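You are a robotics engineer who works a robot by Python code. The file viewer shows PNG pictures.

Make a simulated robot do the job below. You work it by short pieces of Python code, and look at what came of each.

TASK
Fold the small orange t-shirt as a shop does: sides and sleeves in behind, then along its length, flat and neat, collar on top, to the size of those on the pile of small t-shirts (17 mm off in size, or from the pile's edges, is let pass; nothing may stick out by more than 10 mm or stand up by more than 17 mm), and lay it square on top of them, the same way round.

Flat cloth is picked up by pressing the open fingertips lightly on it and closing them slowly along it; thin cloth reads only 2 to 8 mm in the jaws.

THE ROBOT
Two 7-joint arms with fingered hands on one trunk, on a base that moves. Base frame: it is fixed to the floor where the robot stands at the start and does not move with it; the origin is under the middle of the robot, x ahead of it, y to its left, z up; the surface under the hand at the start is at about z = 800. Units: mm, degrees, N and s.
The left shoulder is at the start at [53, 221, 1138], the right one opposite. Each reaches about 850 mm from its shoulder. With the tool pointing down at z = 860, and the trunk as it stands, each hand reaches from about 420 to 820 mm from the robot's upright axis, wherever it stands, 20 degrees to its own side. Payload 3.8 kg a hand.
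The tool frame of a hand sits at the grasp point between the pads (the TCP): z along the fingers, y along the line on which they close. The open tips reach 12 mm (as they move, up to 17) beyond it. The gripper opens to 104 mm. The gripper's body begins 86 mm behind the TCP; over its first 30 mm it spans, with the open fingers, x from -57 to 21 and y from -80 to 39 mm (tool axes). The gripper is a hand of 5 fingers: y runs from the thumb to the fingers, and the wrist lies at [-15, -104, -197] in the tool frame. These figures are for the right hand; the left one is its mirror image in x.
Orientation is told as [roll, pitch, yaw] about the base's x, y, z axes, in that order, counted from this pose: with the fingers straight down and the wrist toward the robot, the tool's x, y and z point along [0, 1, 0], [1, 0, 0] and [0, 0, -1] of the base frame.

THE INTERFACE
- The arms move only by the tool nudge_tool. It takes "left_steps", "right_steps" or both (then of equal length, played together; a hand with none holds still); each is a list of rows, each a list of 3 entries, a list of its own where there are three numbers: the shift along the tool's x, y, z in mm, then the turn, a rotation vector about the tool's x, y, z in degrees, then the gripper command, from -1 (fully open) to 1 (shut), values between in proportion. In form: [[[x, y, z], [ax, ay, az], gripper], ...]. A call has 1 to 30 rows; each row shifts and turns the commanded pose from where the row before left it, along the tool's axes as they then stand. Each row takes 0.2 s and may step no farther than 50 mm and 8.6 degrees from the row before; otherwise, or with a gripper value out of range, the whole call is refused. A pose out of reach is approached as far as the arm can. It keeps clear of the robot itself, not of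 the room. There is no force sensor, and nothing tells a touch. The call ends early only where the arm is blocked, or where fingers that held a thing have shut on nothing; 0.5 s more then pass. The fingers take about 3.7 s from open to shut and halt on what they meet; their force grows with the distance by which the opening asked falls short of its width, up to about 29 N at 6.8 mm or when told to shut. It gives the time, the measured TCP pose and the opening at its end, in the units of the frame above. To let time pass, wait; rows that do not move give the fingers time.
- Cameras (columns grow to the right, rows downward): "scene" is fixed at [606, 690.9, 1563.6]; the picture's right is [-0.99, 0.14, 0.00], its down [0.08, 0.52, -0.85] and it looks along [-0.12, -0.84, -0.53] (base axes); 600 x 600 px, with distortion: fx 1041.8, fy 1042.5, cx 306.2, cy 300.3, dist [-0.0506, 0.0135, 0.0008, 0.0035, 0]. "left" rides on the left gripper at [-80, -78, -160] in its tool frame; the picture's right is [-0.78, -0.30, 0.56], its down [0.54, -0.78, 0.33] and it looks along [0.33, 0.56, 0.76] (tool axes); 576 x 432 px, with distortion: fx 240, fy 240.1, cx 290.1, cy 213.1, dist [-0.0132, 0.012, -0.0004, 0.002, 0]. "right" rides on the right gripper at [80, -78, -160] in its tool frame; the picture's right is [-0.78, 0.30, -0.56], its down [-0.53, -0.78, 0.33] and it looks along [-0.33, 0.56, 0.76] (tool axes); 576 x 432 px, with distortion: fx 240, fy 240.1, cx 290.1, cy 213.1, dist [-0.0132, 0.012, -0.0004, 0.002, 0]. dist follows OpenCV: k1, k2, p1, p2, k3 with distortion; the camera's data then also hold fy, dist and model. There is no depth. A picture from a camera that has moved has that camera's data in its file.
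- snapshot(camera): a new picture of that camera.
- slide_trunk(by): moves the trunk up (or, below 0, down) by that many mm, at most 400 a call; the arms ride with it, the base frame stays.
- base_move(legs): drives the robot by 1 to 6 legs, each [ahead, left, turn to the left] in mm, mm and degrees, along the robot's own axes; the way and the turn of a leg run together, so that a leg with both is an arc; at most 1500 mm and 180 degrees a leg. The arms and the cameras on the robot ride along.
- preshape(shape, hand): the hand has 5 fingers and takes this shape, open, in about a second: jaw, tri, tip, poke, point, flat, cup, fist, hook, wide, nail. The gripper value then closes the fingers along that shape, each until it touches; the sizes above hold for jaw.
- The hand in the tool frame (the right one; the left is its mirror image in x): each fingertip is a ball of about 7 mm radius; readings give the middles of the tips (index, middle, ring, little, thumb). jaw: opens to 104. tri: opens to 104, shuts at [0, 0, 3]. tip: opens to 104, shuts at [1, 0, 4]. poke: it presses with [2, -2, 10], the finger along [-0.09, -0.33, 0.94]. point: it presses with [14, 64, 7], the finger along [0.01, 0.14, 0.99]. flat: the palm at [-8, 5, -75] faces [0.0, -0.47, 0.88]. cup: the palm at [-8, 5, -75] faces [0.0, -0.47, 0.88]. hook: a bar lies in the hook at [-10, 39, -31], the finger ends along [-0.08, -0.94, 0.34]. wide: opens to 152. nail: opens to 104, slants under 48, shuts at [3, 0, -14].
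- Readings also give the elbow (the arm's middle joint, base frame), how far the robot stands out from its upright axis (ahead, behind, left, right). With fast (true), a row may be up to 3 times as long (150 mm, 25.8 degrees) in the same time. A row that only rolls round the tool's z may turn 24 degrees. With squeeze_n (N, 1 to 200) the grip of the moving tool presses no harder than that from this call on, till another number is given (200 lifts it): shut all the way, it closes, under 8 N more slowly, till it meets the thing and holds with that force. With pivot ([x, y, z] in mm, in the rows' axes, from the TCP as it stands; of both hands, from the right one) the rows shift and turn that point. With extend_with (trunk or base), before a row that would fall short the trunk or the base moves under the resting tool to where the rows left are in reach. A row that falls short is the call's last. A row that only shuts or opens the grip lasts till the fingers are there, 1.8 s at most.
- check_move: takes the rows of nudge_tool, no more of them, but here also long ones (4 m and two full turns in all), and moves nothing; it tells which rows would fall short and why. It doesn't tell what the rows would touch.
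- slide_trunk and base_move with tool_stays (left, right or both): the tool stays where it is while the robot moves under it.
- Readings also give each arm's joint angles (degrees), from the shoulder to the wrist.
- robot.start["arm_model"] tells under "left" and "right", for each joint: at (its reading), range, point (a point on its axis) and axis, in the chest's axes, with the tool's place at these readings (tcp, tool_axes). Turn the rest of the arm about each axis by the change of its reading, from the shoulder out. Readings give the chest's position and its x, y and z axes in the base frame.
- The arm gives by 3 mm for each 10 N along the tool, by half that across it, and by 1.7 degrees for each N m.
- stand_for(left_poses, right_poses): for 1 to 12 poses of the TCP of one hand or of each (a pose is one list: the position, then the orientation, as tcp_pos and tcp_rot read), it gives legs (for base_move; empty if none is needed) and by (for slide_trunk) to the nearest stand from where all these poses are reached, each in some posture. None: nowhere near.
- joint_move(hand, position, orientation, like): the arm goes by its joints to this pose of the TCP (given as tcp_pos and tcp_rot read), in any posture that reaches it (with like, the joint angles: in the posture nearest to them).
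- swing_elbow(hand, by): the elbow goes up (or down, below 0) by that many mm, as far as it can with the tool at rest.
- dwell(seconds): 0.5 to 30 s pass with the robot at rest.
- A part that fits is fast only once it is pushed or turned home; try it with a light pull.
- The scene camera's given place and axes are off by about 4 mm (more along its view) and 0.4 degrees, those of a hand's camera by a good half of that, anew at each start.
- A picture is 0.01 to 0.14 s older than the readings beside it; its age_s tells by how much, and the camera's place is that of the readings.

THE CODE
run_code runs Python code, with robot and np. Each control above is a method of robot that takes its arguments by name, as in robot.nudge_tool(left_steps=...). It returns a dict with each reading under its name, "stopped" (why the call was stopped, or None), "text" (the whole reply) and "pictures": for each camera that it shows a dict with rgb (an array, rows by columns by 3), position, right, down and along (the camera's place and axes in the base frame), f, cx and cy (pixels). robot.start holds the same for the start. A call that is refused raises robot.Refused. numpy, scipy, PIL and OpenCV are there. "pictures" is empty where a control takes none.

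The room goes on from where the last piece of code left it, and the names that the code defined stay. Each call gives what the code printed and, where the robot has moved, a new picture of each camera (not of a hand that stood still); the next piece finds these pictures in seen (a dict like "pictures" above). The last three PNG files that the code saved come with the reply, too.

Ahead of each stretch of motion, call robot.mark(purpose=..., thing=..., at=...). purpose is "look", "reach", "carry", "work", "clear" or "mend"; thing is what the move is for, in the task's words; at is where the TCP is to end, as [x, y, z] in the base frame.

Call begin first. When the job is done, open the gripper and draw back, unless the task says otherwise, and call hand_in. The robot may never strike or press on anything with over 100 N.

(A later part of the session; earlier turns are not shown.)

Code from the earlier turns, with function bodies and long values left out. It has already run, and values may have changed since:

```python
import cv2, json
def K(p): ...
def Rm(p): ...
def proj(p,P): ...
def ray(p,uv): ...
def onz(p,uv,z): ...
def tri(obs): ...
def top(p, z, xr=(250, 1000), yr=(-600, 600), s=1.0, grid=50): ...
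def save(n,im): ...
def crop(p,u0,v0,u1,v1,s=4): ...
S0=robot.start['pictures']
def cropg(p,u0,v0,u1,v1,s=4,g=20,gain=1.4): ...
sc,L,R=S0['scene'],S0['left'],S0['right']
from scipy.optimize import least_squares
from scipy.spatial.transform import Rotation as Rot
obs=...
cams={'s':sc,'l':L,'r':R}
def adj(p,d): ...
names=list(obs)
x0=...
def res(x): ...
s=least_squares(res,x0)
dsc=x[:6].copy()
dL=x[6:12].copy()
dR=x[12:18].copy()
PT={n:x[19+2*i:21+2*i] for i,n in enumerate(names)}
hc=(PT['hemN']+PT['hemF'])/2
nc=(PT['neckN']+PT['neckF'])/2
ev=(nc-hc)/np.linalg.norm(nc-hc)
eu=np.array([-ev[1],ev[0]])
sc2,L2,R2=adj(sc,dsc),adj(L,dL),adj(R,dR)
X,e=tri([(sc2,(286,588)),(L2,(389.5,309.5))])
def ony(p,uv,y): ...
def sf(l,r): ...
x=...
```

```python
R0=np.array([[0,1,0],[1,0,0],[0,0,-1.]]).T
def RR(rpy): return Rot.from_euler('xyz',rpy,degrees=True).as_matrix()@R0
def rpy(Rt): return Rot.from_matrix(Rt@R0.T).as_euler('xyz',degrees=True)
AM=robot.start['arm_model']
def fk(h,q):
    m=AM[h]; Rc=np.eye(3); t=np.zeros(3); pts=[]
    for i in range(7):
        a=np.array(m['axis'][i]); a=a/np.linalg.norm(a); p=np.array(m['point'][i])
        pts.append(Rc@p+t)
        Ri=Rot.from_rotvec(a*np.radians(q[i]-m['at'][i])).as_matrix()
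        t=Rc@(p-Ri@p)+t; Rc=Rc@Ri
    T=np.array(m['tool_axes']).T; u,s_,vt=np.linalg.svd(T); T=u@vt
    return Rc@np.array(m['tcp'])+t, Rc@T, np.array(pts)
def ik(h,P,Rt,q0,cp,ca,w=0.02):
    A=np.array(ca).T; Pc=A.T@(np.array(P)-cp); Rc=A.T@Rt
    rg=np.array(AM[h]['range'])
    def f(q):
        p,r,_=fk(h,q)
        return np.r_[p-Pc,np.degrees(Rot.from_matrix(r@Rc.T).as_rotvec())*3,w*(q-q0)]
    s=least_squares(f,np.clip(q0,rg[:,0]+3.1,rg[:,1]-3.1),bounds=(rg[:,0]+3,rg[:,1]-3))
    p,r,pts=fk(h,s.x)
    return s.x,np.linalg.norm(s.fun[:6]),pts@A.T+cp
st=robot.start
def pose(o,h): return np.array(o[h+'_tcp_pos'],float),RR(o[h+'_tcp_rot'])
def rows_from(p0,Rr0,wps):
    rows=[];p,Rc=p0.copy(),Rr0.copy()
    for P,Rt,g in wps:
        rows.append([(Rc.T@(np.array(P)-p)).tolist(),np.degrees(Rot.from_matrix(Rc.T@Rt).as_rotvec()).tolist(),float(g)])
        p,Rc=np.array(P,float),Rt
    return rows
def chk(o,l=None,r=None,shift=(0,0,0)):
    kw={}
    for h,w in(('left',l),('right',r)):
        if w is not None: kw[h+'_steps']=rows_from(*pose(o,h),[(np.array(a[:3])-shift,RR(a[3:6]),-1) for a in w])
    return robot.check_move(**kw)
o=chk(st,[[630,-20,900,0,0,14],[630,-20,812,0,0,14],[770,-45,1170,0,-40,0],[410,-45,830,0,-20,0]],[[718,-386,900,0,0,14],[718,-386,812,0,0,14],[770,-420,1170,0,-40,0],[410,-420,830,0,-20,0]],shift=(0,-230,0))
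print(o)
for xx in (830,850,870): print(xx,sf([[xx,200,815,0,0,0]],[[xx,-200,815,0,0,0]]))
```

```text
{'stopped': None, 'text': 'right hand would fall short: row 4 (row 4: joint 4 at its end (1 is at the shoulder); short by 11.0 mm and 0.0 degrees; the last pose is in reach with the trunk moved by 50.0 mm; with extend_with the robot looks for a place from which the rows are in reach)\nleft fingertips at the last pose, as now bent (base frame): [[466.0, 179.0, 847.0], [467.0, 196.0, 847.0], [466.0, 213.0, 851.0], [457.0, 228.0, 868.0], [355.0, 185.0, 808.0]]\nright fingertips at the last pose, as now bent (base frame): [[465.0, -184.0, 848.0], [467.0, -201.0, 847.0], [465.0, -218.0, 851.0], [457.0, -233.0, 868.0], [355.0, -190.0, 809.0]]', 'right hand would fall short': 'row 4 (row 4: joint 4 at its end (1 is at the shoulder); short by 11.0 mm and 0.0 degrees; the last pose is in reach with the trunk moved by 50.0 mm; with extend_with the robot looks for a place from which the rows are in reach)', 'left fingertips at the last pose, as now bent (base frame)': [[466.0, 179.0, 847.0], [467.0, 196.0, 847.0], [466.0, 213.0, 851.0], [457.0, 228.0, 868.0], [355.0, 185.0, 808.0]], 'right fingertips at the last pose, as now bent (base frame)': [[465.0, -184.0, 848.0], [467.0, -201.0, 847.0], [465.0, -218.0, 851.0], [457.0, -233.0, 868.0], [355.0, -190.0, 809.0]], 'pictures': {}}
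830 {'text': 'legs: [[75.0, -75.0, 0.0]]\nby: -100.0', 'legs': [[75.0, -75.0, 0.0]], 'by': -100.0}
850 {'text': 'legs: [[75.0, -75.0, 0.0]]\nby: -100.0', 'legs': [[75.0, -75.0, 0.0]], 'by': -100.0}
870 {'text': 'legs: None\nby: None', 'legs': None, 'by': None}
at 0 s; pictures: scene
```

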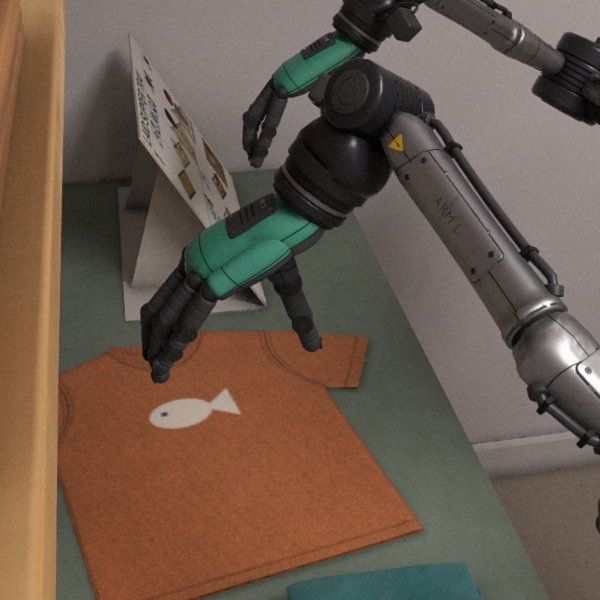

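```python
# sign: sloping face + base
sa=np.linspace(0,1,30); sy=np.linspace(-505,-930,45)
SIGN=np.array([[486+152*a,y,800+260*a] for a in sa for y in sy]+[[x_,y,803] for x_ in np.linspace(486,680,20) for y in sy]+[[640,y,z] for z in np.linspace(800,1060,25) for y in sy[2:]])
def segd(a,b,P):
    t=np.clip((P-a)@(b-a)/((b-a)@(b-a)+1e-9),0,1); return np.linalg.norm(P-(a+t[:,None]*(b-a)),axis=1).min()
def handpts(h,P,Rt):
    m=1 if h=='right' else -1
    pts=[[m*x_,y,z] for x_ in(-57,21) for y in(-80,-40,0,39) for z in(-86,-116)]+[[m*x_,y,z] for x_ in(-58,24) for y,z in((55,-60),(50,-20))]
    return np.array(pts)@Rt.T+P
def clear(h,P,Rt,pts):
    el,wr=pts[3],pts[5]
    hp=handpts(h,P,Rt)
    return dict(fore=round(segd(el,wr,SIGN)-42),wrist=round(np.linalg.norm(SIGN-wr,axis=1).min()-60),neck=round(segd(wr,P+Rt@np.array([-15 if h=='right' else 15,-30,-110]),SIGN)-45),hand=round(min(np.linalg.norm(SIGN-p,axis=1).min() for p in hp)))
def simp(h,wps,o,shift=(0,0,0),n=6,verbose=True):
    q=np.array(o[h+'_joint angles']); cp=np.array(o['chest position'])+shift; ca=o['chest axes']
    p,Rc=pose(o,h)
    for a in wps:
        P=np.array(a[:3],float);Rt=RR(a[3:6]); rv=Rot.from_matrix(Rc.T@Rt).as_rotvec()
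        worst={}
        for t in np.linspace(0,1,n+1)[1:]:
            Pi=p+t*(P-p);Ri=Rc@Rot.from_rotvec(rv*t).as_matrix()
            q,e,pts=ik(h,Pi,Ri,q,cp,ca)
            c=clear(h,Pi,Ri,pts)
            for k in c: worst[k]=min(worst.get(k,1e9),c[k])
        if verbose: print(h,np.round(a).tolist(),'err',round(e,1),np.round(q).tolist(),'elb',np.round(pts[3]).tolist(),worst)
        p,Rc=P,Rt
def W(u,v): return hc+u*eu+v*ev
print(W(90,28),W(90,390))
for yb in(-230,):
  for yaw,roll in((14,0),(6,0),(0,0)):
    simp('right',[[448,-393,1075,0,0,0],[717,-381,880,roll,0,yaw],[717,-381,812,roll,0,yaw],[760,-390,1000,0,-20,5],[775,-405,1170,0,-40,0],[600,-405,1000,0,-20,0],[415,-405,830,0,-10,0]],st,shift=(0,yb,0))
simp('left',[[568,18,1100,0,0,0],[631,-29,880,0,0,14],[631,-29,812,0,0,14],[720,-35,1000,0,-20,5],[775,-45,1170,0,-40,0],[600,-45,1000,0,-20,0],[415,-45,830,0,-10,0]],st,shift=(0,-230,0))
```

```text
[631.24266882 -29.37803488] [ 716.89249861 -381.09966722]
right [448, -393, 1075, 0, 0, 0] err 0.0 [74.0, 47.0, -37.0, 129.0, 59.0, -112.0, 57.0] elb [255.0, -653.0, 1071.0] {'fore': 293, 'wrist': 315, 'neck': 225, 'hand': 148}
right [717, -381, 880, 0, 0, 14] err 0.0 [74.0, 22.0, -52.0, 58.0, 48.0, -64.0, 13.0] elb [315.0, -539.0, 1038.0] {'fore': 45, 'wrist': 28, 'neck': 42, 'hand': 50}
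right [717, -381, 812, 0, 0, 14] err 0.0 [69.0, 20.0, -53.0, 53.0, 46.0, -56.0, 11.0] elb [308.0, -529.0, 1015.0] {'fore': 33, 'wrist': 24, 'neck': 39, 'hand': 70}
right [760, -390, 1000, 0, -20, 5] err 0.0 [76.0, 26.0, -49.0, 69.0, 33.0, -58.0, 29.0] elb [313.0, -557.0, 1053.0] {'fore': 37, 'wrist': 24, 'neck': 39, 'hand': 49}
right [775, -405, 1170, 0, -40, 0] err 0.0 [84.0, 27.0, -45.0, 75.0, 21.0, -56.0, 36.0] elb [320.0, -564.0, 1092.0] {'fore': 100, 'wrist': 86, 'neck': 73, 'hand': 55}
right [600, -405, 1000, 0, -20, 0] err 0.0 [61.0, 47.0, -44.0, 115.0, 28.0, -77.0, 50.0] elb [236.0, -650.0, 1024.0] {'fore': 167, 'wrist': 156, 'neck': 85, 'hand': 44}
right [415, -405, 830, 0, -10, 0] err 2.1 [34.0, 67.0, -55.0, 141.0, 12.0, -73.0, 73.0] elb [127.0, -711.0, 1022.0] {'fore': 205, 'wrist': 187, 'neck': 100, 'hand': 42}
right [448, -393, 1075, 0, 0, 0] err 0.0 [74.0, 47.0, -37.0, 129.0, 59.0, -112.0, 57.0] elb [255.0, -653.0, 1071.0] {'fore': 293, 'wrist': 315, 'neck': 225, 'hand': 148}
right [717, -381, 880, 0, 0, 6] err 0.0 [74.0, 22.0, -53.0, 60.0, 42.0, -66.0, 24.0] elb [315.0, -537.0, 1037.0] {'fore': 58, 'wrist': 42, 'neck': 55, 'hand': 58}
right [717, -381, 812, 0, 0, 6] err 0.0 [69.0, 20.0, -55.0, 55.0, 40.0, -57.0, 24.0] elb [308.0, -528.0, 1015.0] {'fore': 45, 'wrist': 38, 'neck': 53, 'hand': 73}
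right [760, -390, 1000, 0, -20, 5] err 0.0 [77.0, 26.0, -50.0, 69.0, 34.0, -58.0, 29.0] elb [313.0, -560.0, 1056.0] {'fore': 48, 'wrist': 37, 'neck': 49, 'hand': 51}
right [775, -405, 1170, 0, -40, 0] err 0.0 [85.0, 27.0, -46.0, 75.0, 22.0, -56.0, 37.0] elb [320.0, -566.0, 1095.0] {'fore': 100, 'wrist': 86, 'neck': 73, 'hand': 55}
right [600, -405, 1000, 0, -20, 0] err 0.0 [62.0, 48.0, -46.0, 115.0, 29.0, -77.0, 51.0] elb [236.0, -654.0, 1029.0] {'fore': 167, 'wrist': 156, 'neck': 85, 'hand': 44}
right [415, -405, 830, 0, -10, 0] err 2.1 [37.0, 68.0, -58.0, 141.0, 12.0, -73.0, 74.0] elb [130.0, -712.0, 1027.0] {'fore': 205, 'wrist': 187, 'neck': 100, 'hand': 42}
right [448, -393, 1075, 0, 0, 0] err 0.0 [74.0, 47.0, -37.0, 129.0, 59.0, -112.0, 57.0] elb [255.0, -653.0, 1071.0] {'fore': 293, 'wrist': 315, 'neck': 225, 'hand': 148}
right [717, -381, 880, 0, 0, 0] err 0.0 [74.0, 21.0, -54.0, 61.0, 38.0, -68.0, 32.0] elb [316.0, -534.0, 1038.0] {'fore': 68, 'wrist': 53, 'neck': 62, 'hand': 61}
right [717, -381, 812, 0, 0, 0] err 0.0 [70.0, 19.0, -56.0, 55.0, 36.0, -59.0, 32.0] elb [309.0, -525.0, 1015.0] {'fore': 54, 'wrist': 49, 'neck': 64, 'hand': 77}
right [760, -390, 1000, 0, -20, 5] err 0.0 [78.0, 27.0, -51.0, 69.0, 35.0, -57.0, 30.0] elb [313.0, -561.0, 1059.0] {'fore': 57, 'wrist': 45, 'neck': 53, 'hand': 52}
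right [775, -405, 1170, 0, -40, 0] err 0.0 [86.0, 28.0, -47.0, 75.0, 22.0, -56.0, 38.0] elb [319.0, -568.0, 1097.0] {'fore': 100, 'wrist': 86, 'neck': 73, 'hand': 55}
right [600, -405, 1000, 0, -20, 0] err 0.0 [63.0, 49.0, -47.0, 115.0, 29.0, -76.0, 52.0] elb [236.0, -656.0, 1033.0] {'fore': 168, 'wrist': 156, 'neck': 85, 'hand': 44}
right [415, -405, 830, 0, -10, 0] err 2.1 [38.0, 68.0, -59.0, 141.0, 12.0, -73.0, 75.0] elb [132.0, -713.0, 1030.0] {'fore': 205, 'wrist': 187, 'neck': 100, 'hand': 42}
left [568, 18, 1100, 0, 0, 0] err 0.0 [98.0, 56.0, -62.0, 101.0, 70.0, -89.0, 39.0] elb [236.0, 220.0, 1149.0] {'fore': 570, 'wrist': 552, 'neck': 522, 'hand': 503}
left [631, -29, 880, 0, 0, 14] err 0.0 [81.0, 44.0, -76.0, 91.0, 45.0, -74.0, 64.0] elb [274.0, 173.0, 1074.0] {'fore': 435, 'wrist': 417, 'neck': 431, 'hand': 437}
left [631, -29, 812, 0, 0, 14] err 0.0 [75.0, 42.0, -79.0, 87.0, 39.0, -67.0, 67.0] elb [272.0, 166.0, 1050.0] {'fore': 429, 'wrist': 411, 'neck': 426, 'hand': 436}
left [720, -35, 1000, 0, -20, 5] err 0.0 [88.0, 41.0, -74.0, 84.0, 37.0, -61.0, 55.0] elb [291.0, 159.0, 1104.0] {'fore': 430, 'wrist': 412, 'neck': 427, 'hand': 436}
left [775, -45, 1170, 0, -40, 0] err 0.0 [98.0, 36.0, -69.0, 75.0, 32.0, -50.0, 50.0] elb [306.0, 139.0, 1147.0] {'fore': 448, 'wrist': 430, 'neck': 437, 'hand': 440}
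left [600, -45, 1000, 0, -20, 0] err 0.0 [86.0, 58.0, -73.0, 116.0, 37.0, -67.0, 63.0] elb [229.0, 224.0, 1106.0] {'fore': 473, 'wrist': 455, 'neck': 440, 'hand': 436}
left [415, -45, 830, 0, -10, 0] err 3.1 [65.0, 73.0, -86.0, 141.0, 14.0, -69.0, 83.0] elb [148.0, 262.0, 1077.0] {'fore': 487, 'wrist': 469, 'neck': 444, 'hand': 436}
at 0 s; pictures: none, as the robot has not moved
```

```python
a=top(L2,834,(320,580),(-30,280),3,grid=20); b=top(sc2,834,(320,580),(-30,280),3,grid=20)
g=lambda im,k:np.clip(im.astype(float)*k,0,255).astype(np.uint8)
save('a.png',np.hstack([g(a,1.5),g(b[:,500:],1.6)]))
```

```text
at 0 s; pictures: a.png
```

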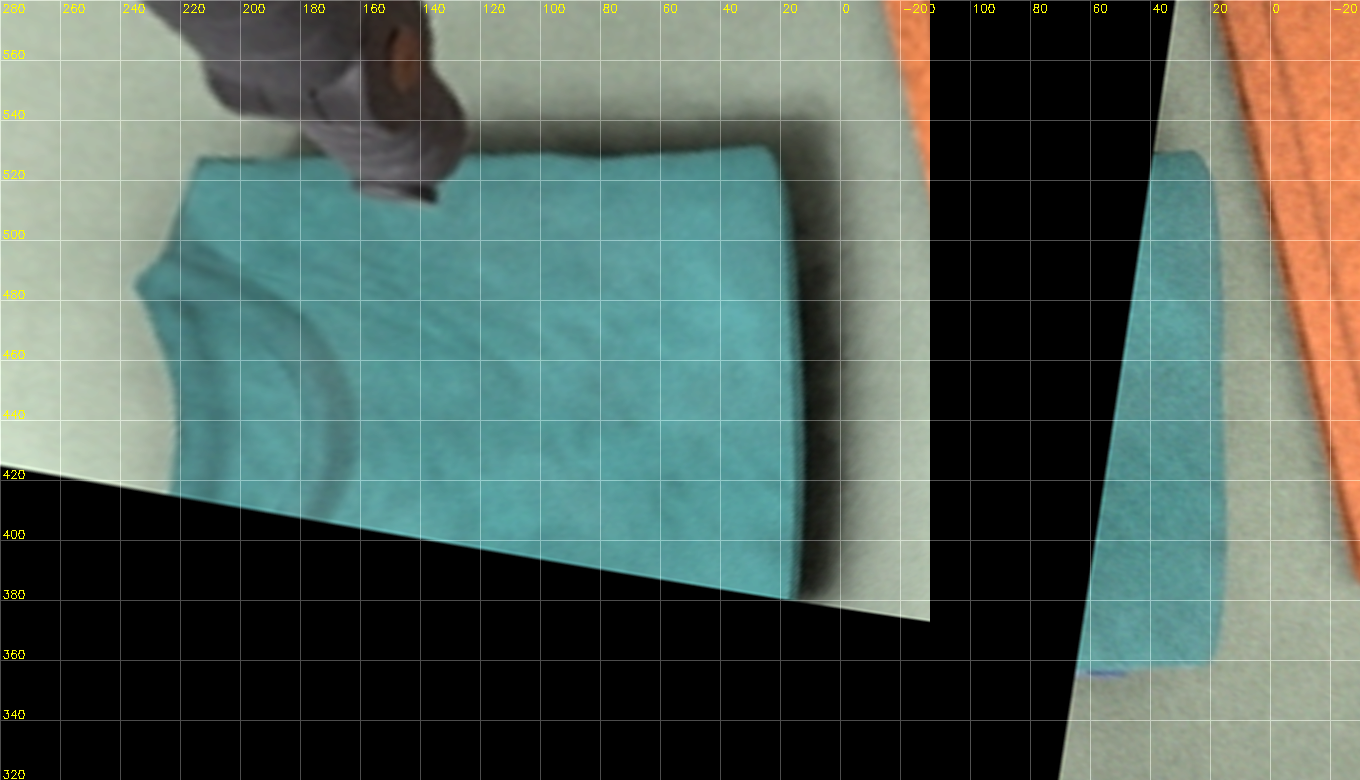

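```python
def show(o):
    for k in ('stopped','t','left_tcp_pos','left_tcp_rot','left_grip_width','left_fingertips','left_joint angles','left_elbow','right_tcp_pos','right_tcp_rot','right_grip_width','right_fingertips','right_joint angles','right_elbow','robot x, y, heading','chest position','stands out'):
        if k in o: print(k,o[k])
robot.mark(purpose='reach',thing='small orange t-shirt',at=[717,-381,812])
o=robot.base_move(legs=[[0,-230,0]],tool_stays='both')
print(o['text'])
```

```text
t: 5.2
left_tcp_pos: [568.8, 16.2, 1100.2]
left_tcp_rot: [0.0, 0.4, 0.2]
left_grip_width: 103.7
left_shape: jaw
left_fingertips: [[-5.9, 58.2, 3.5], [11.0, 58.9, 3.8], [27.6, 60.0, 0.8], [43.0, 57.0, -19.2], [-0.5, -59.4, 1.9]]
left_joint angles: [97.3, 55.8, -61.7, 100.1, 69.2, -89.4, 39.3]
left_elbow: [239.2, 217.1, 1148.0]
right_tcp_pos: [447.9, -395.2, 1075.4]
right_tcp_rot: [0.0, 0.4, -0.3]
right_grip_width: 103.7
right_shape: jaw
right_fingertips: [[5.4, 58.1, 3.0], [-10.9, 58.2, 4.3], [-28.5, 59.0, 0.3], [-42.5, 56.9, -18.6], [0.7, -59.3, 1.9]]
right_joint angles: [-7.9, 132.3, 37.8, 128.5, 96.1, -57.9, 68.1]
right_elbow: [135.1, -656.1, 1332.9]
trunk travel left (down, up): [-217.0, 239.0]
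robot x, y, heading: [1.4, -232.3, -0.2]
stands out: [640.0, 320.0, 520.0, 500.0]
chest position: [13.6, -231.8, 1144.6]
chest axes: [[0.9886, 0.0, -0.1502], [0.0, 1.0, 0.0004], [0.1502, -0.0004, 0.9886]]
at 5 s; pictures: scene
```

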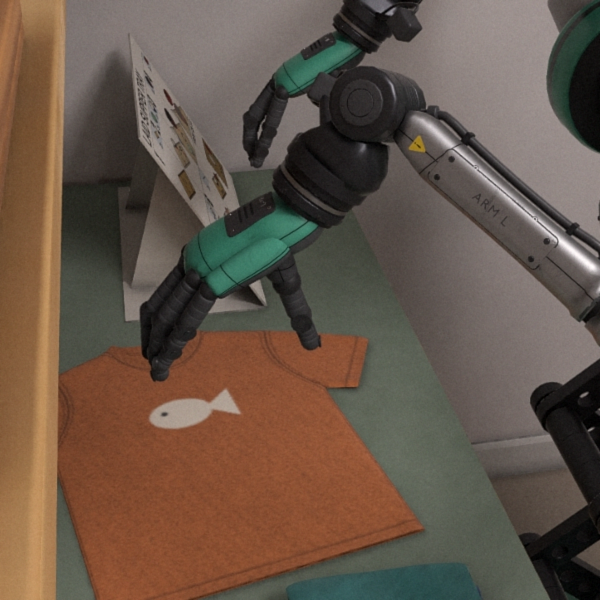

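```python
from scipy.interpolate import CubicSpline, PchipInterpolator
CUR={h:np.r_[o[h+'_tcp_pos'],o[h+'_tcp_rot']].astype(float) for h in('left','right')}
GR={'left':-1.0,'right':-1.0}
LAST=o
def gcmd(w): return float(np.clip(1-2*w/104.,-1,1))
def interp(start,wps,n,ease=True,par=None):
    # smooth path through waypoints [x,y,z,r,p,y,g]; n rows
    A=np.array([start]+[list(w) for w in wps],float)
    if par is None:
        d=np.linalg.norm(np.diff(A[:,:3],axis=0),axis=1)+3*np.linalg.norm(np.diff(A[:,3:6],axis=0),axis=1)+1e-3
        par=np.r_[0,np.cumsum(d)]
    par=np.array(par,float)/par[-1]
    f=PchipInterpolator(par,A) if len(A)>2 else (lambda t:A[0]+np.outer(t,A[1]-A[0]))
    t=np.arange(1,n+1)/n
    if ease: t=0.55*t+0.45*(0.5-0.5*np.cos(np.pi*t))
    return f(t)
def build(paths):
    kw={}
    for h,P in paths.items():
        kw[h+'_steps']=rows_from(CUR[h][:3],RR(CUR[h][3:6]),[(a[:3],RR(a[3:6]),np.clip(a[6],-1,1)) for a in P])
    return kw
def stats(kw):
    return {k:(len(v),round(max(np.linalg.norm(r[0]) for r in v),1),round(max(np.linalg.norm(r[1]) for r in v),1)) for k,v in kw.items()}
def run(paths,**extra):
    global LAST
    kw=build(paths)
    o=robot.nudge_tool(**kw,**extra); LAST=o
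    for h,P in paths.items():
        CUR[h]=np.array(P[-1][:6],float); GR[h]=float(P[-1][6])
    return o
def check(paths):
    kw=build(paths); print(stats(kw)); t=robot.check_move(**kw)['text']; print('\n'.join(l for l in t.split('\n') if 'fingertips' not in l))
def S(h): return list(CUR[h])+[GR[h]]
def tips(o,h):
    p,Rt=pose(o,h); return np.array(o[h+'_fingertips'])@Rt.T+p
def brief(o,hs=('left','right')):
    print('t',o['t'],'stopped',o['stopped'])
    for h in hs:
        print(h,o[h+'_tcp_pos'],o[h+'_tcp_rot'],'d',np.round(np.array(o[h+'_tcp_pos'])-CUR[h][:3],1).tolist(),'w',o[h+'_grip_width'],'tips',o[h+'_fingertips'],'q',o[h+'_joint angles'],'elb',o[h+'_elbow'])
pl=W(89,26); pr=W(89,392); print(pl,pr)
g=gcmd(50)
P={'left':interp(S('left'),[[*pl,860,0,0,13.7,g]],12),'right':interp(S('right'),[[600,-372,1000,0,0,4,-0.4],[*pr,860,0,0,11,g]],12)}
check(P)
print(chk(o,[[*pl,860,0,0,14],[*pl,812,0,0,14],[720,-35,1000,0,-20,5],[770,-45,1170,0,-40,0],[600,-45,1000,0,-20,0],[420,-45,830,0,-10,0]],[[*pr,860,0,0,11],[*pr,812,0,0,11],[760,-390,1000,0,-20,5],[770,-410,1170,0,-40,0],[600,-410,1000,0,-20,0],[420,-410,830,0,-10,0]])['text'])
simp('right',[[600,-372,1000,0,0,4],[*pr,860,0,0,11],[*pr,812,0,0,11]],o)
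```

```text
[629.79785862 -27.67142318] [ 716.39409537 -383.2794824 ]
{'left_steps': (12, np.float64(26.2), np.float64(1.4)), 'right_steps': (12, np.float64(35.0), np.float64(1.3))}
right hand would fall short: row 9, 10, 11, 12 (row 9: joint 1, 2 at its end (1 is at the shoulder); short by 9.0 mm and 0.0 degrees; another posture of the arm reaches the last pose; with extend_with the robot looks for a place from which the rows are in reach)
right hand would fall short: row 1, 2, 3 (row 1: joint 1, 2 at its end (1 is at the shoulder); short by 60.0 mm and 2.0 degrees; another posture of the arm reaches the last pose; with extend_with the robot looks for a place from which the rows are in reach)
left fingertips at the last pose, as now bent (base frame): [[477.0, -50.0, 837.0], [478.0, -33.0, 837.0], [479.0, -16.0, 841.0], [473.0, -1.0, 859.0], [362.0, -44.0, 818.0]]
right fingertips at the last pose, as now bent (base frame): [[477.0, -404.0, 837.0], [478.0, -421.0, 837.0], [478.0, -438.0, 841.0], [472.0, -453.0, 859.0], [362.0, -410.0, 818.0]]
right [600, -372, 1000, 0, 0, 4] err 0.0 [-42.0, 144.0, 49.0, 98.0, 87.0, -49.0, 59.0] elb [259.0, -606.0, 1280.0] {'fore': 184, 'wrist': 166, 'neck': 98, 'hand': 73}
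right [716.0, -383.0, 860.0, 0.0, 0.0, 11.0] err 55.7 [-63.0, 144.0, 48.0, 82.0, 74.0, -23.0, 54.0] elb [296.0, -607.0, 1198.0] {'fore': 43, 'wrist': 25, 'neck': 22, 'hand': 58}
right [716.0, -383.0, 812.0, 0.0, 0.0, 11.0] err 75.9 [-63.0, 144.0, 42.0, 84.0, 61.0, -17.0, 68.0] elb [295.0, -608.0, 1196.0] {'fore': 34, 'wrist': 16, 'neck': 11, 'hand': 70}
at 5 s; pictures: scene
```

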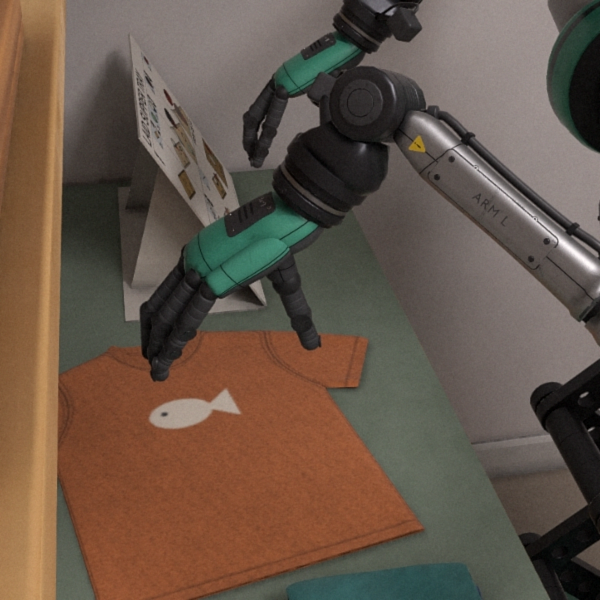

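```python
cp=np.array(o['chest position']);ca=o['chest axes'];A_=np.array(ca).T
q0=np.array(o['right_joint angles'])
for tgt in ([560,-370,1060,0,0,3],[640,-365,1000,0,0,6],[700,-375,930,0,0,9]):
    q1,e,pts=ik('right',tgt[:3],RR(tgt[3:]),np.array([76,35,-45,95,50,-85,35.]),cp,ca)
    print(tgt,np.round(q1),round(e,1))
    for t in np.linspace(0,1,9):
        p,r,pts=fk('right',q0+t*(q1-q0)); p=A_@p+cp; r=A_@r; pts=pts@A_.T+cp
        print('  ',np.round(p),np.round(rpy(r)),np.round(pts[3]),clear('right',p,r,pts))
```

```text
[560, -370, 1060, 0, 0, 3] [  79.   37.  -46.  105.   51. -100.   44.] 0.0
   [ 448. -395. 1076.] [ 0.  0. -0.] [ 135. -657. 1333.] {'fore': 334, 'wrist': 316, 'neck': 226, 'hand': 149}
   [ 472. -486. 1111.] [  3.  -5. -11.] [  95. -698. 1295.] {'fore': 333, 'wrist': 315, 'neck': 216, 'hand': 142}
   [ 478. -559. 1118.] [  7.  -6. -19.] [  72. -727. 1241.] {'fore': 334, 'wrist': 316, 'neck': 218, 'hand': 138}
   [ 482. -601. 1100.] [ 12.  -4. -24.] [  71. -743. 1182.] {'fore': 320, 'wrist': 302, 'neck': 204, 'hand': 124}
   [ 494. -607. 1070.] [ 14.  -1. -24.] [  93. -743. 1125.] {'fore': 290, 'wrist': 272, 'neck': 176, 'hand': 97}
   [ 515. -578. 1044.] [ 15.   2. -21.] [ 133. -729. 1081.] {'fore': 254, 'wrist': 236, 'neck': 141, 'hand': 64}
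   [ 538. -521. 1032.] [ 14.   3. -14.] [ 186. -701. 1057.] {'fore': 223, 'wrist': 205, 'neck': 110, 'hand': 38}
   [ 555. -448. 1038.] [ 9.  2. -6.] [ 242. -661. 1055.] {'fore': 213, 'wrist': 195, 'neck': 99, 'hand': 27}
   [ 560. -370. 1060.] [0. 0. 3.] [ 292. -610. 1075.] {'fore': 234, 'wrist': 231, 'neck': 149, 'hand': 86}
[640, -365, 1000, 0, 0, 6] [ 78.  30. -50.  87.  46. -86.  34.] 0.0
   [ 448. -395. 1076.] [ 0.  0. -0.] [ 135. -657. 1333.] {'fore': 334, 'wrist': 316, 'neck': 226, 'hand': 149}
   [ 485. -495. 1119.] [  5.  -6. -11.] [  95. -700. 1291.] {'fore': 329, 'wrist': 311, 'neck': 212, 'hand': 135}
   [ 500. -582. 1125.] [ 10.  -8. -20.] [  73. -730. 1233.] {'fore': 325, 'wrist': 307, 'neck': 208, 'hand': 130}
   [ 512. -637. 1098.] [ 15.  -6. -26.] [  75. -744. 1169.] {'fore': 299, 'wrist': 281, 'neck': 182, 'hand': 103}
   [ 532. -648. 1053.] [ 18.  -3. -26.] [ 100. -741. 1110.] {'fore': 253, 'wrist': 235, 'neck': 138, 'hand': 59}
   [ 563. -615. 1010.] [ 19.   0. -22.] [ 144. -722. 1064.] {'fore': 197, 'wrist': 179, 'neck': 84, 'hand': 7}
   [ 597. -547.  984.] [ 17.   2. -14.] [ 200. -687. 1040.] {'fore': 147, 'wrist': 129, 'neck': 35, 'hand': 8}
   [ 625. -458.  981.] [10.  2. -4.] [ 257. -639. 1040.] {'fore': 121, 'wrist': 103, 'neck': 7, 'hand': 12}
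   [ 640. -365. 1000.] [ 0. -0.  6.] [ 305. -581. 1062.] {'fore': 156, 'wrist': 145, 'neck': 89, 'hand': 88}
[700, -375, 930, 0, 0, 9] [ 76.  24. -52.  68.  45. -72.  23.] 0.0
   [ 448. -395. 1076.] [ 0.  0. -0.] [ 135. -657. 1333.] {'fore': 334, 'wrist': 316, 'neck': 226, 'hand': 149}
   [ 498. -503. 1128.] [  7.  -8. -12.] [  95. -702. 1287.] {'fore': 327, 'wrist': 309, 'neck': 209, 'hand': 133}
   [ 520. -606. 1135.] [ 14. -10. -22.] [  75. -732. 1225.] {'fore': 318, 'wrist': 300, 'neck': 202, 'hand': 129}
   [ 536. -675. 1098.] [ 19.  -8. -28.] [  78. -745. 1158.] {'fore': 282, 'wrist': 264, 'neck': 165, 'hand': 89}
   [ 562. -693. 1034.] [ 22.  -5. -28.] [ 106. -738. 1095.] {'fore': 222, 'wrist': 204, 'neck': 106, 'hand': 27}
   [ 600. -657.  971.] [ 22.  -1. -24.] [ 153. -713. 1048.] {'fore': 149, 'wrist': 131, 'neck': 35, 'hand': 10}
   [ 642. -578.  928.] [ 19.   1. -15.] [ 211. -672. 1024.] {'fore': 82, 'wrist': 64, 'neck': -30, 'hand': 5}
   [ 677. -477.  914.] [12.  1. -3.] [ 268. -617. 1026.] {'fore': 37, 'wrist': 19, 'neck': -43, 'hand': 3}
   [ 700. -375.  930.] [-0. -0.  9.] [ 314. -552. 1050.] {'fore': 81, 'wrist': 66, 'neck': 62, 'hand': 61}
at 5 s; pictures: none, as the robot has not moved
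```

```python
for tgt in ([500,-370,1065,0,0,2],[520,-360,1080,0,0,2]):
  for seed in ([76,35,-45,95,50,-85,35.],[60,50,-20,115,70,-100,40.]):
    q1,e,pts=ik('right',tgt[:3],RR(tgt[3:]),np.array(seed),cp,ca)
    print(tgt,np.round(q1),round(e,1))
    w=[]
    for t in np.linspace(0,1,13):
        p,r,pts=fk('right',q0+t*(q1-q0)); p=A_@p+cp; r=A_@r; pts=pts@A_.T+cp
        w.append((clear('right',p,r,pts)['hand'],np.round(p).tolist()))
    print(min(w))
    o2=dict(o); o2['right_joint angles']=q1; o2['right_tcp_pos']=tgt[:3]; o2['right_tcp_rot']=tgt[3:]
    simp('right',[[*pr,812,0,0,11]],o2)
```

```text
[500, -370, 1065, 0, 0, 2] [  77.   41.  -43.  118.   54. -106.   52.] 0.0
(80, [492.0, -500.0, 1039.0])
right [716.0, -383.0, 812.0, 0.0, 0.0, 11.0] err 0.0 [70.0, 21.0, -55.0, 54.0, 45.0, -56.0, 16.0] elb [308.0, -532.0, 1018.0] {'fore': 35, 'wrist': 27, 'neck': 42, 'hand': 59}
[500, -370, 1065, 0, 0, 2] [  73.   38.  -38.  118.   50. -110.   49.] 0.0
(77, [493.0, -505.0, 1036.0])
right [716.0, -383.0, 812.0, 0.0, 0.0, 11.0] err 0.0 [68.0, 19.0, -50.0, 54.0, 41.0, -57.0, 15.0] elb [306.0, -527.0, 1010.0] {'fore': 36, 'wrist': 27, 'neck': 42, 'hand': 59}
[520, -360, 1080, 0, 0, 2] [  80.   37.  -44.  112.   53. -107.   50.] 0.0
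(67, [519.0, -457.0, 1052.0])
right [716.0, -383.0, 812.0, 0.0, 0.0, 11.0] err 0.0 [70.0, 21.0, -55.0, 54.0, 45.0, -56.0, 17.0] elb [308.0, -533.0, 1018.0] {'fore': 35, 'wrist': 27, 'neck': 42, 'hand': 61}
[520, -360, 1080, 0, 0, 2] [  77.   34.  -40.  112.   49. -110.   48.] 0.0
(65, [511.0, -507.0, 1043.0])
right [716.0, -383.0, 812.0, 0.0, 0.0, 11.0] err 0.0 [68.0, 19.0, -51.0, 54.0, 42.0, -57.0, 15.0] elb [306.0, -527.0, 1011.0] {'fore': 36, 'wrist': 27, 'neck': 42, 'hand': 61}
at 5 s; pictures: none, as the robot has not moved
```

```python
robot.mark(purpose='reach',thing='small orange t-shirt',at=[716,-383,812])
o=robot.joint_move(hand='right',position=[505,-370,1070],orientation=[0,-6,2],like=[77,42,-44,118,50,-102,52])
CUR['right']=np.array([505,-370,1070,0,-6,2.]); brief(o)
P={'left':interp(S('left'),[[*pl,860,0,0,13.7,g]],11),'right':interp(S('right'),[[620,-372,990,0,-2,5,-0.4],[*pr,860,0,0,11,g]],11)}
t=robot.check_move(**build(P))['text']; print(t)
if 'short' not in t and o['stopped'] is None:
    o=run(P); brief(o)
```

```text
t 8.6 stopped None
left [568.9, 16.6, 1100.5] [0.0, 0.4, 0.2] d [0.1, 0.4, 0.3] w 103.7 tips [[-5.9, 58.2, 3.5], [11.0, 58.9, 3.8], [27.6, 60.0, 0.8], [43.0, 57.0, -19.2], [-0.5, -59.4, 1.9]] q [97.4, 55.9, -61.8, 100.1, 69.3, -89.3, 39.3] elb [239.1, 216.9, 1149.0]
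right [505.4, -369.6, 1069.8] [-0.1, -5.9, 2.1] d [0.4, 0.4, -0.2] w 103.7 tips [[5.4, 58.1, 3.0], [-10.9, 58.2, 4.3], [-28.5, 59.0, 0.3], [-42.5, 56.9, -18.6], [0.7, -59.3, 1.9]] q [85.4, 49.1, -54.3, 121.9, 56.4, -96.3, 57.6] elb [261.1, -658.0, 1108.0]
every row is in reach
left fingertips at the last pose, as now bent (base frame): [[687.0, -19.0, 857.0], [684.0, -3.0, 856.0], [681.0, 14.0, 860.0], [675.0, 28.0, 879.0], [572.0, -41.0, 858.0]]
right fingertips at the last pose, as now bent (base frame): [[772.0, -366.0, 857.0], [776.0, -383.0, 856.0], [780.0, -399.0, 860.0], [781.0, -415.0, 879.0], [658.0, -394.0, 858.0]]
t 11.3 stopped None
left [629.5, -27.3, 860.3] [0.0, 0.3, 13.6] d [-0.3, 0.4, 0.3] w 48.4 tips [[-5.9, 31.3, 3.9], [10.7, 30.8, 3.4], [27.1, 33.2, -0.2], [41.6, 33.7, -11.9], [-0.5, -31.2, 2.6]] q [77.4, 43.9, -74.3, 90.4, 42.7, -72.1, 62.9] elb [271.0, 172.1, 1062.0]
right [716.0, -382.6, 859.9] [-0.1, 0.1, 10.8] d [-0.4, 0.7, -0.1] w 50.5 tips [[5.7, 32.1, 3.7], [-10.9, 32.5, 4.5], [-26.2, 32.3, -0.8], [-42.9, 35.3, -12.5], [1.0, -32.3, 2.7]] q [77.2, 24.6, -63.5, 58.5, 52.1, -58.7, 20.8] elb [314.9, -550.1, 1048.9]
at 11 s; pictures: scene, right, left
```

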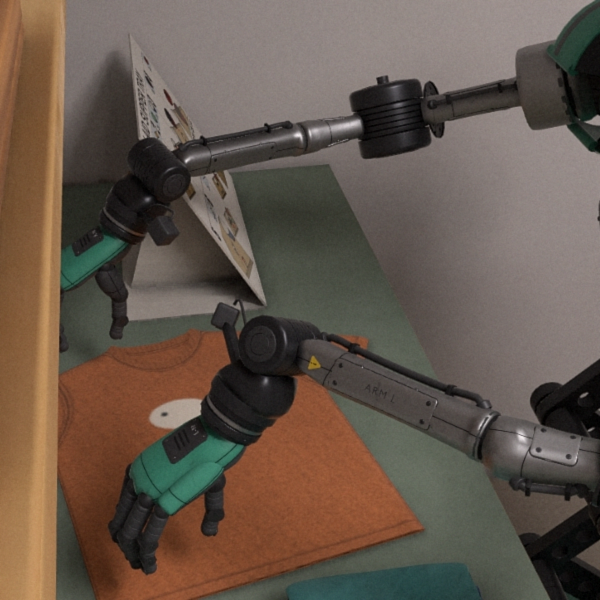

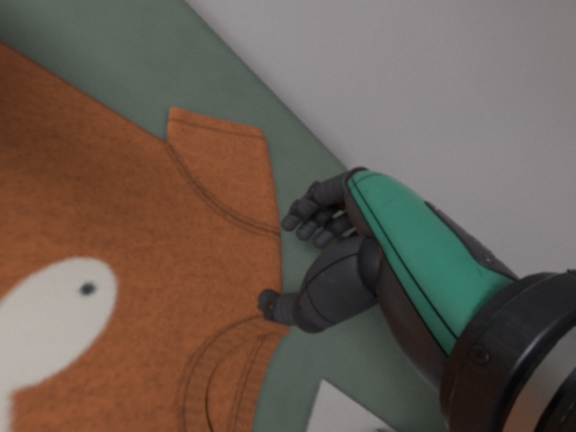

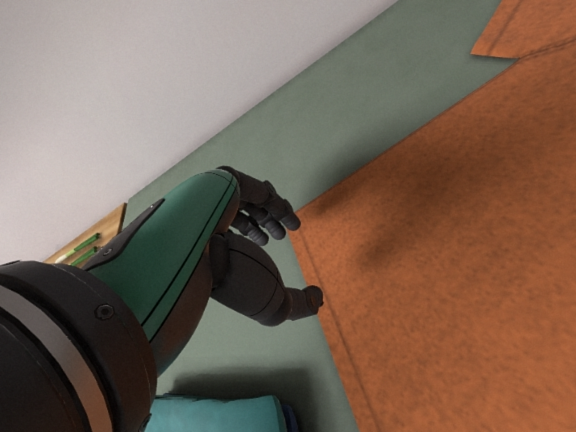

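```python
def mk(im,P,xr,yr,s,col=(0,255,255),r=4):
    for p in np.atleast_2d(P):
        cv2.circle(im,(int(round((yr[1]-p[1])*s)),int(round((xr[1]-p[0])*s))),r,col,1)
    return im
def gn(im,k): return np.clip(im.astype(float)*k,0,255).astype(np.uint8)
H1=dict(seen)
xr,yr=(600,900),(-500,-200)
a=mk(gn(top(seen['right'],802,xr,yr,2.5),1.5),np.vstack([tips(o,'right')[:,:2],[PT[n] for n in PT]]),xr,yr,2.5)
xr,yr=(500,800),(-240,60)
b=mk(gn(top(seen['left'],802,xr,yr,2.5),1.3),np.vstack([tips(o,'left')[:,:2],[PT[n] for n in PT]]),xr,yr,2.5)
save('a.png',np.hstack([b,a]))
save('b.png',cropg(seen['right'],150,180,400,432,4,gain=1.6))
save('c.png',cropg(seen['left'],130,180,400,432,4,gain=1.4))
```

```text
at 11 s; pictures: a.png, b.png, c.png
```

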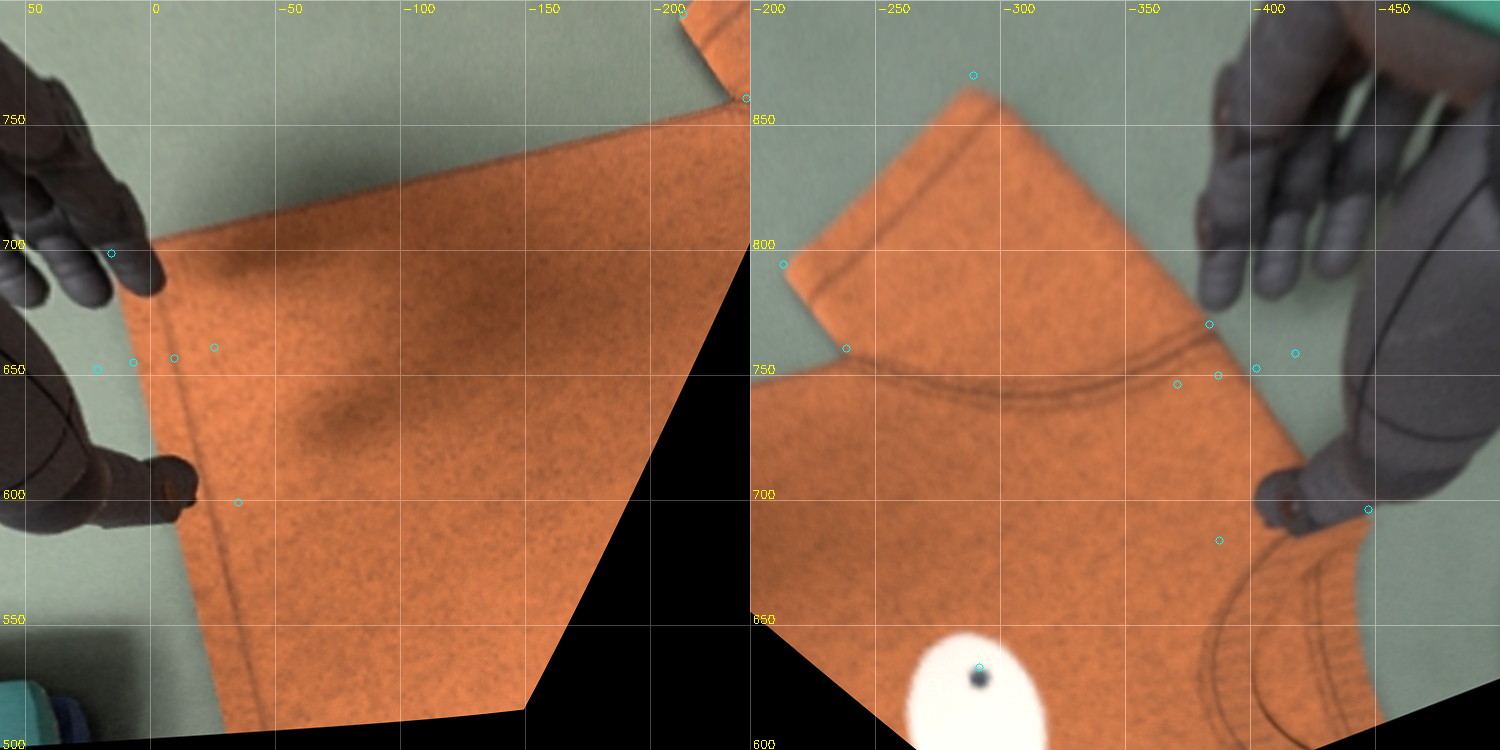

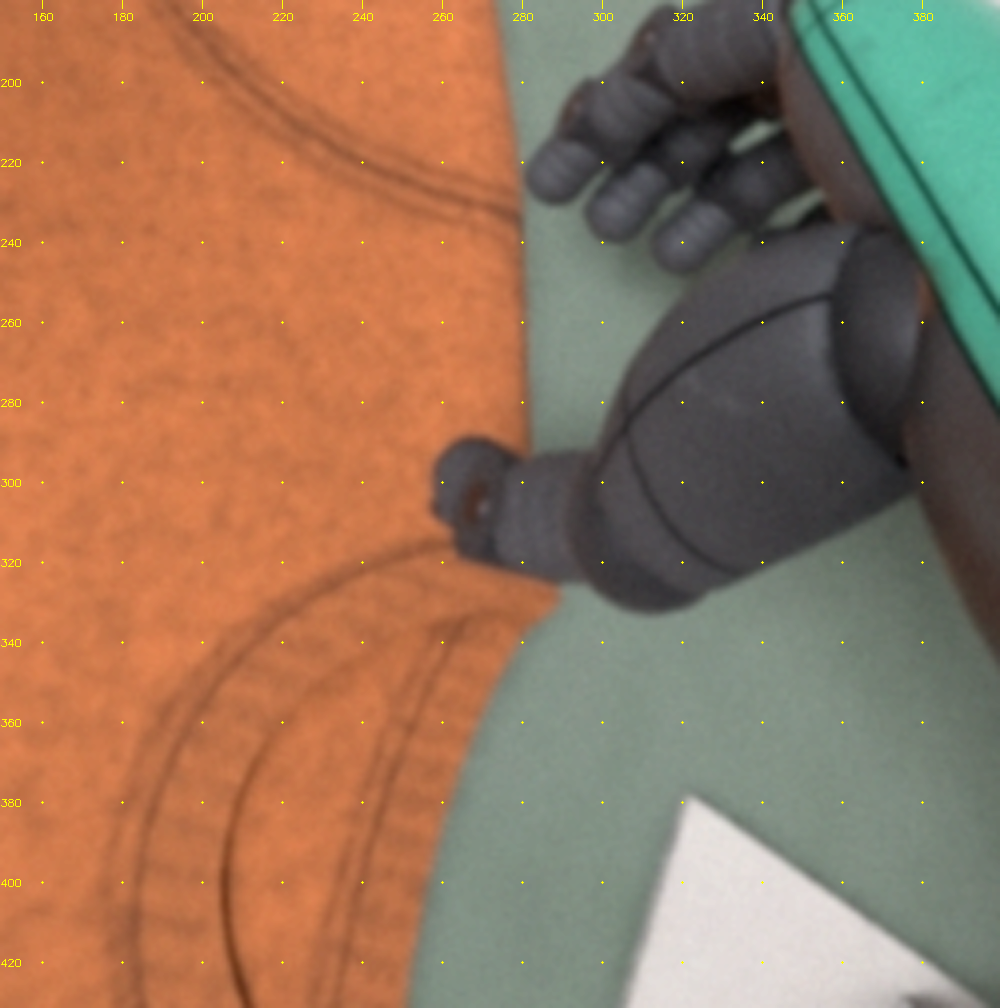

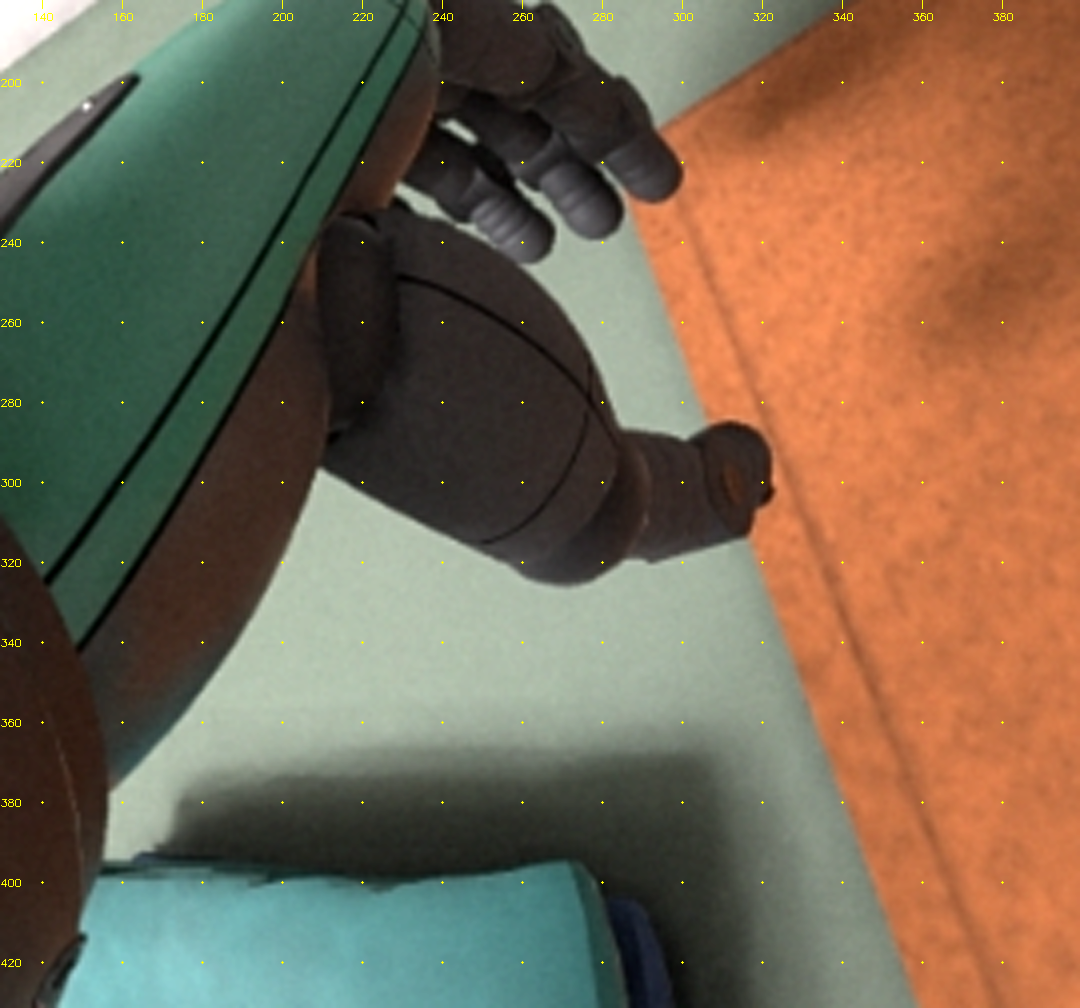

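```python
for h in('left','right'):
    print(h,np.round(proj(seen[h],tips(o,h)),1).tolist())
save('b.png',cropg(seen['right'],50,90,300,320,4,gain=1.6))
save('c.png',cropg(seen['left'],440,0,576,100,6,gain=1.4))
```

```text
left [[290.5, 224.3], [275.9, 234.2], [259.3, 240.1], [238.8, 244.4], [309.1, 295.9]]
right [[289.1, 223.3], [303.0, 232.7], [319.2, 239.9], [342.0, 243.0], [268.8, 296.3]]
at 11 s; pictures: b.png, c.png
```

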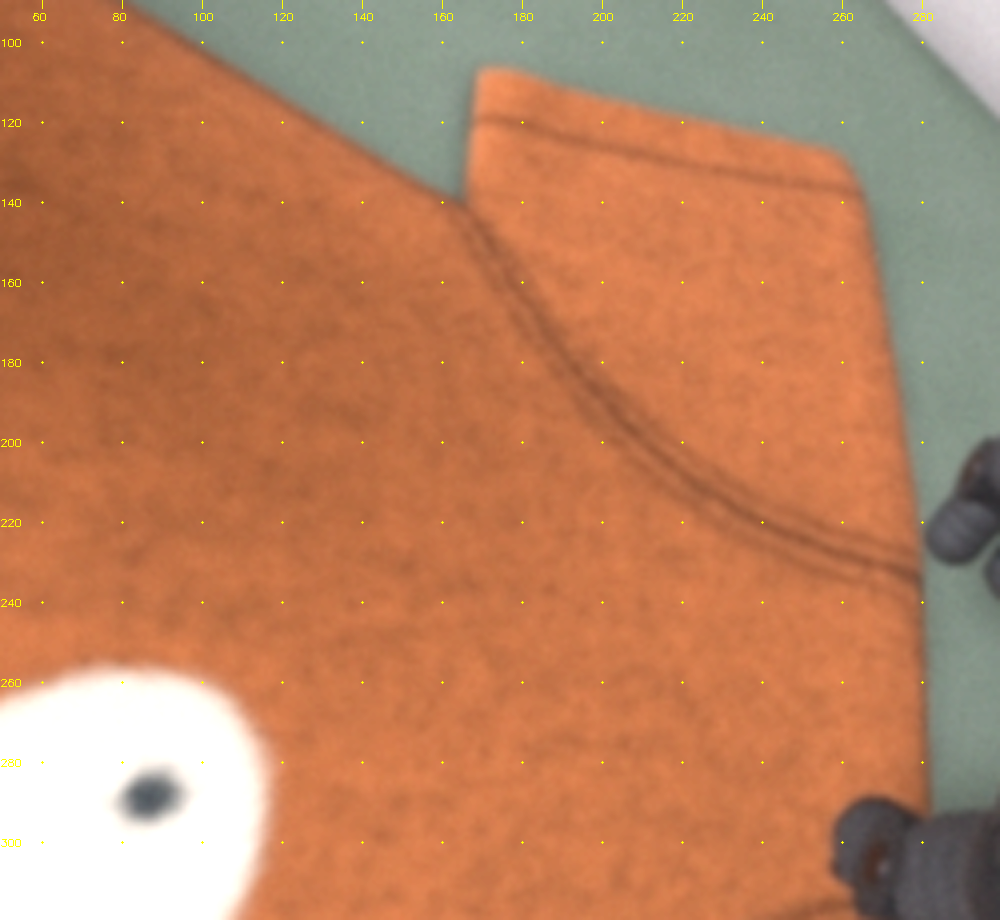

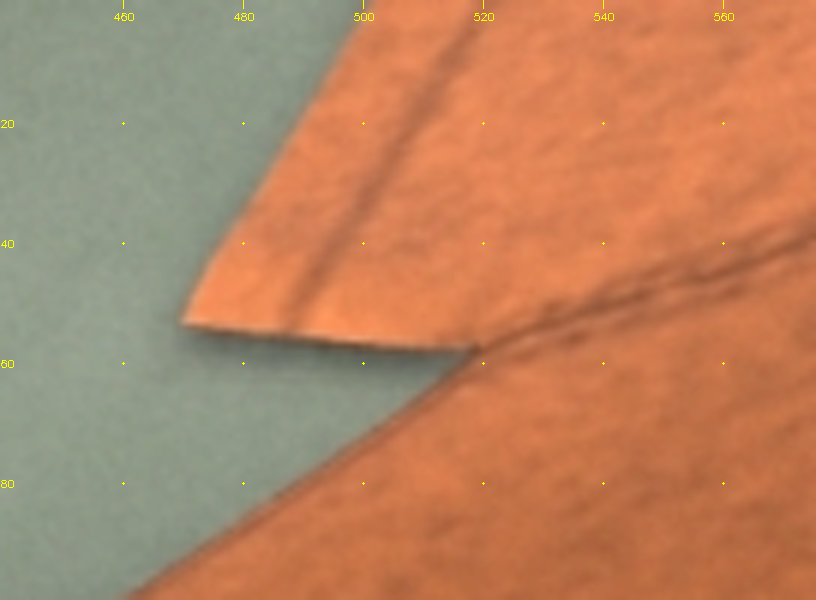

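```python
r1,l1=seen['right'],seen['left']
ob={'eye':(87,288.5),'pitF':(165.5,140.5),'slvF_lo':(169,106),'seamF':(279.5,233.5),'neckF':(290.5,329)}
for n,uv in ob.items(): print(n,[np.round(v,1) for v in tri([(r1,uv),(R,obs[n]['r'])])[:1]],np.round(onz(r1,uv,802)[0,:2]-PT[n],1))
for n,uv in {'pitF':(519.5,57.5),'slvF_lo':(469.5,53)}.items(): print(n,[np.round(v,1) for v in tri([(l1,uv),(L,obs[n]['l'])])[:1]],np.round(onz(l1,uv,802)[0,:2]-PT[n],1))
def fitsim(p,ob):
    def f(x):
        c,s_=np.cos(np.radians(x[3])),np.sin(np.radians(x[3]))
        c0=np.mean([PT[n] for n in ob],0)
        return np.concatenate([proj(p,np.r_[c0+np.array([[c,-s_],[s_,c]])@(PT[n]-c0)+x[:2],x[2]])[0]-uv for n,uv in ob.items()]+[[x[3]]])
    s=least_squares(f,[0,0,802,0]); return np.round(s.x,1),np.round(s.fun,1)
print(fitsim(r1,ob))
```

```text
eye [array([ 628.8, -290.9,  802.9])] [-4.5  0.4]
pitF [array([ 761.6, -236.1,  795.9])] [-3.1 -0.1]
slvF_lo [array([ 792.7, -211.3,  800. ])] [-3.5  0.9]
seamF [array([ 764.4, -383.5,  805. ])] [-3.  -1.7]
neckF [array([ 691.5, -446.8,  803.1])] [-3.8 -1.7]
pitF [array([ 774.5, -243. ,  785.3])] [-0.3  4.6]
slvF_lo [array([ 804.5, -216. ,  790.8])] [-1.   2.1]
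(array([-4.600e+00, -3.000e-01,  8.043e+02, -1.000e-01]), array([ 0.3,  0.3, -0.5, -0.4,  0.7, -0.1, -0.5, -0.2, -0.1,  0.3, -0.1]))
at 11 s; pictures: none, as the robot has not moved
```

```python
pl2=pl+np.array([2,0]); pr2=pr+np.array([-4,0])
robot.mark(purpose='reach',thing='small orange t-shirt',at=[*pr2,812])
P={'left':interp(S('left'),[[*pl2,815,0,0,13.7,g]],5),'right':interp(S('right'),[[*pr2,815,0,0,11,g]],5)}
o=run(P); brief(o)
P={'left':interp(S('left'),[[*pl2,812,0,0,13.7,g]],1),'right':interp(S('right'),[[*pr2,812,0,0,11,g]],1)}
o=run(P); brief(o)
```

```text
t 13.0 stopped None
left [631.1, -27.4, 815.1] [0.1, 0.2, 13.6] d [-0.7, 0.3, 0.1] w 50.1 tips [[-5.5, 32.2, 3.9], [11.0, 31.6, 3.8], [27.1, 33.2, -0.2], [41.6, 33.7, -11.9], [-0.1, -31.9, 3.3]] q [74.3, 42.4, -76.9, 87.0, 39.4, -67.0, 65.0] elb [270.0, 164.8, 1048.1]
right [712.8, -383.6, 814.7] [-0.1, 0.1, 10.8] d [0.4, -0.3, -0.3] w 50.5 tips [[5.7, 32.1, 3.7], [-10.9, 32.5, 4.5], [-26.2, 32.3, -0.8], [-42.9, 35.3, -12.5], [1.0, -32.3, 2.7]] q [73.3, 23.6, -64.0, 56.0, 50.3, -53.9, 20.7] elb [310.1, -545.0, 1032.0]
t 13.6 stopped None
left [631.5, -27.4, 811.9] [0.1, 0.3, 13.6] d [-0.3, 0.3, -0.1] w 50.1 tips [[-5.5, 32.2, 3.9], [11.0, 31.6, 3.8], [27.1, 33.2, -0.2], [41.6, 33.7, -11.9], [-0.1, -31.9, 3.3]] q [74.0, 42.3, -77.0, 86.7, 39.2, -66.7, 65.0] elb [269.9, 165.2, 1047.0]
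right [712.3, -383.5, 811.8] [-0.1, 0.1, 10.8] d [-0.1, -0.2, -0.2] w 50.5 tips [[5.7, 32.1, 3.7], [-10.9, 32.5, 4.5], [-26.2, 32.3, -0.8], [-42.9, 35.3, -12.5], [1.0, -32.3, 2.7]] q [73.0, 23.6, -64.1, 56.1, 50.1, -53.6, 20.8] elb [309.1, -545.2, 1031.0]
at 14 s; pictures: scene, right, left
```

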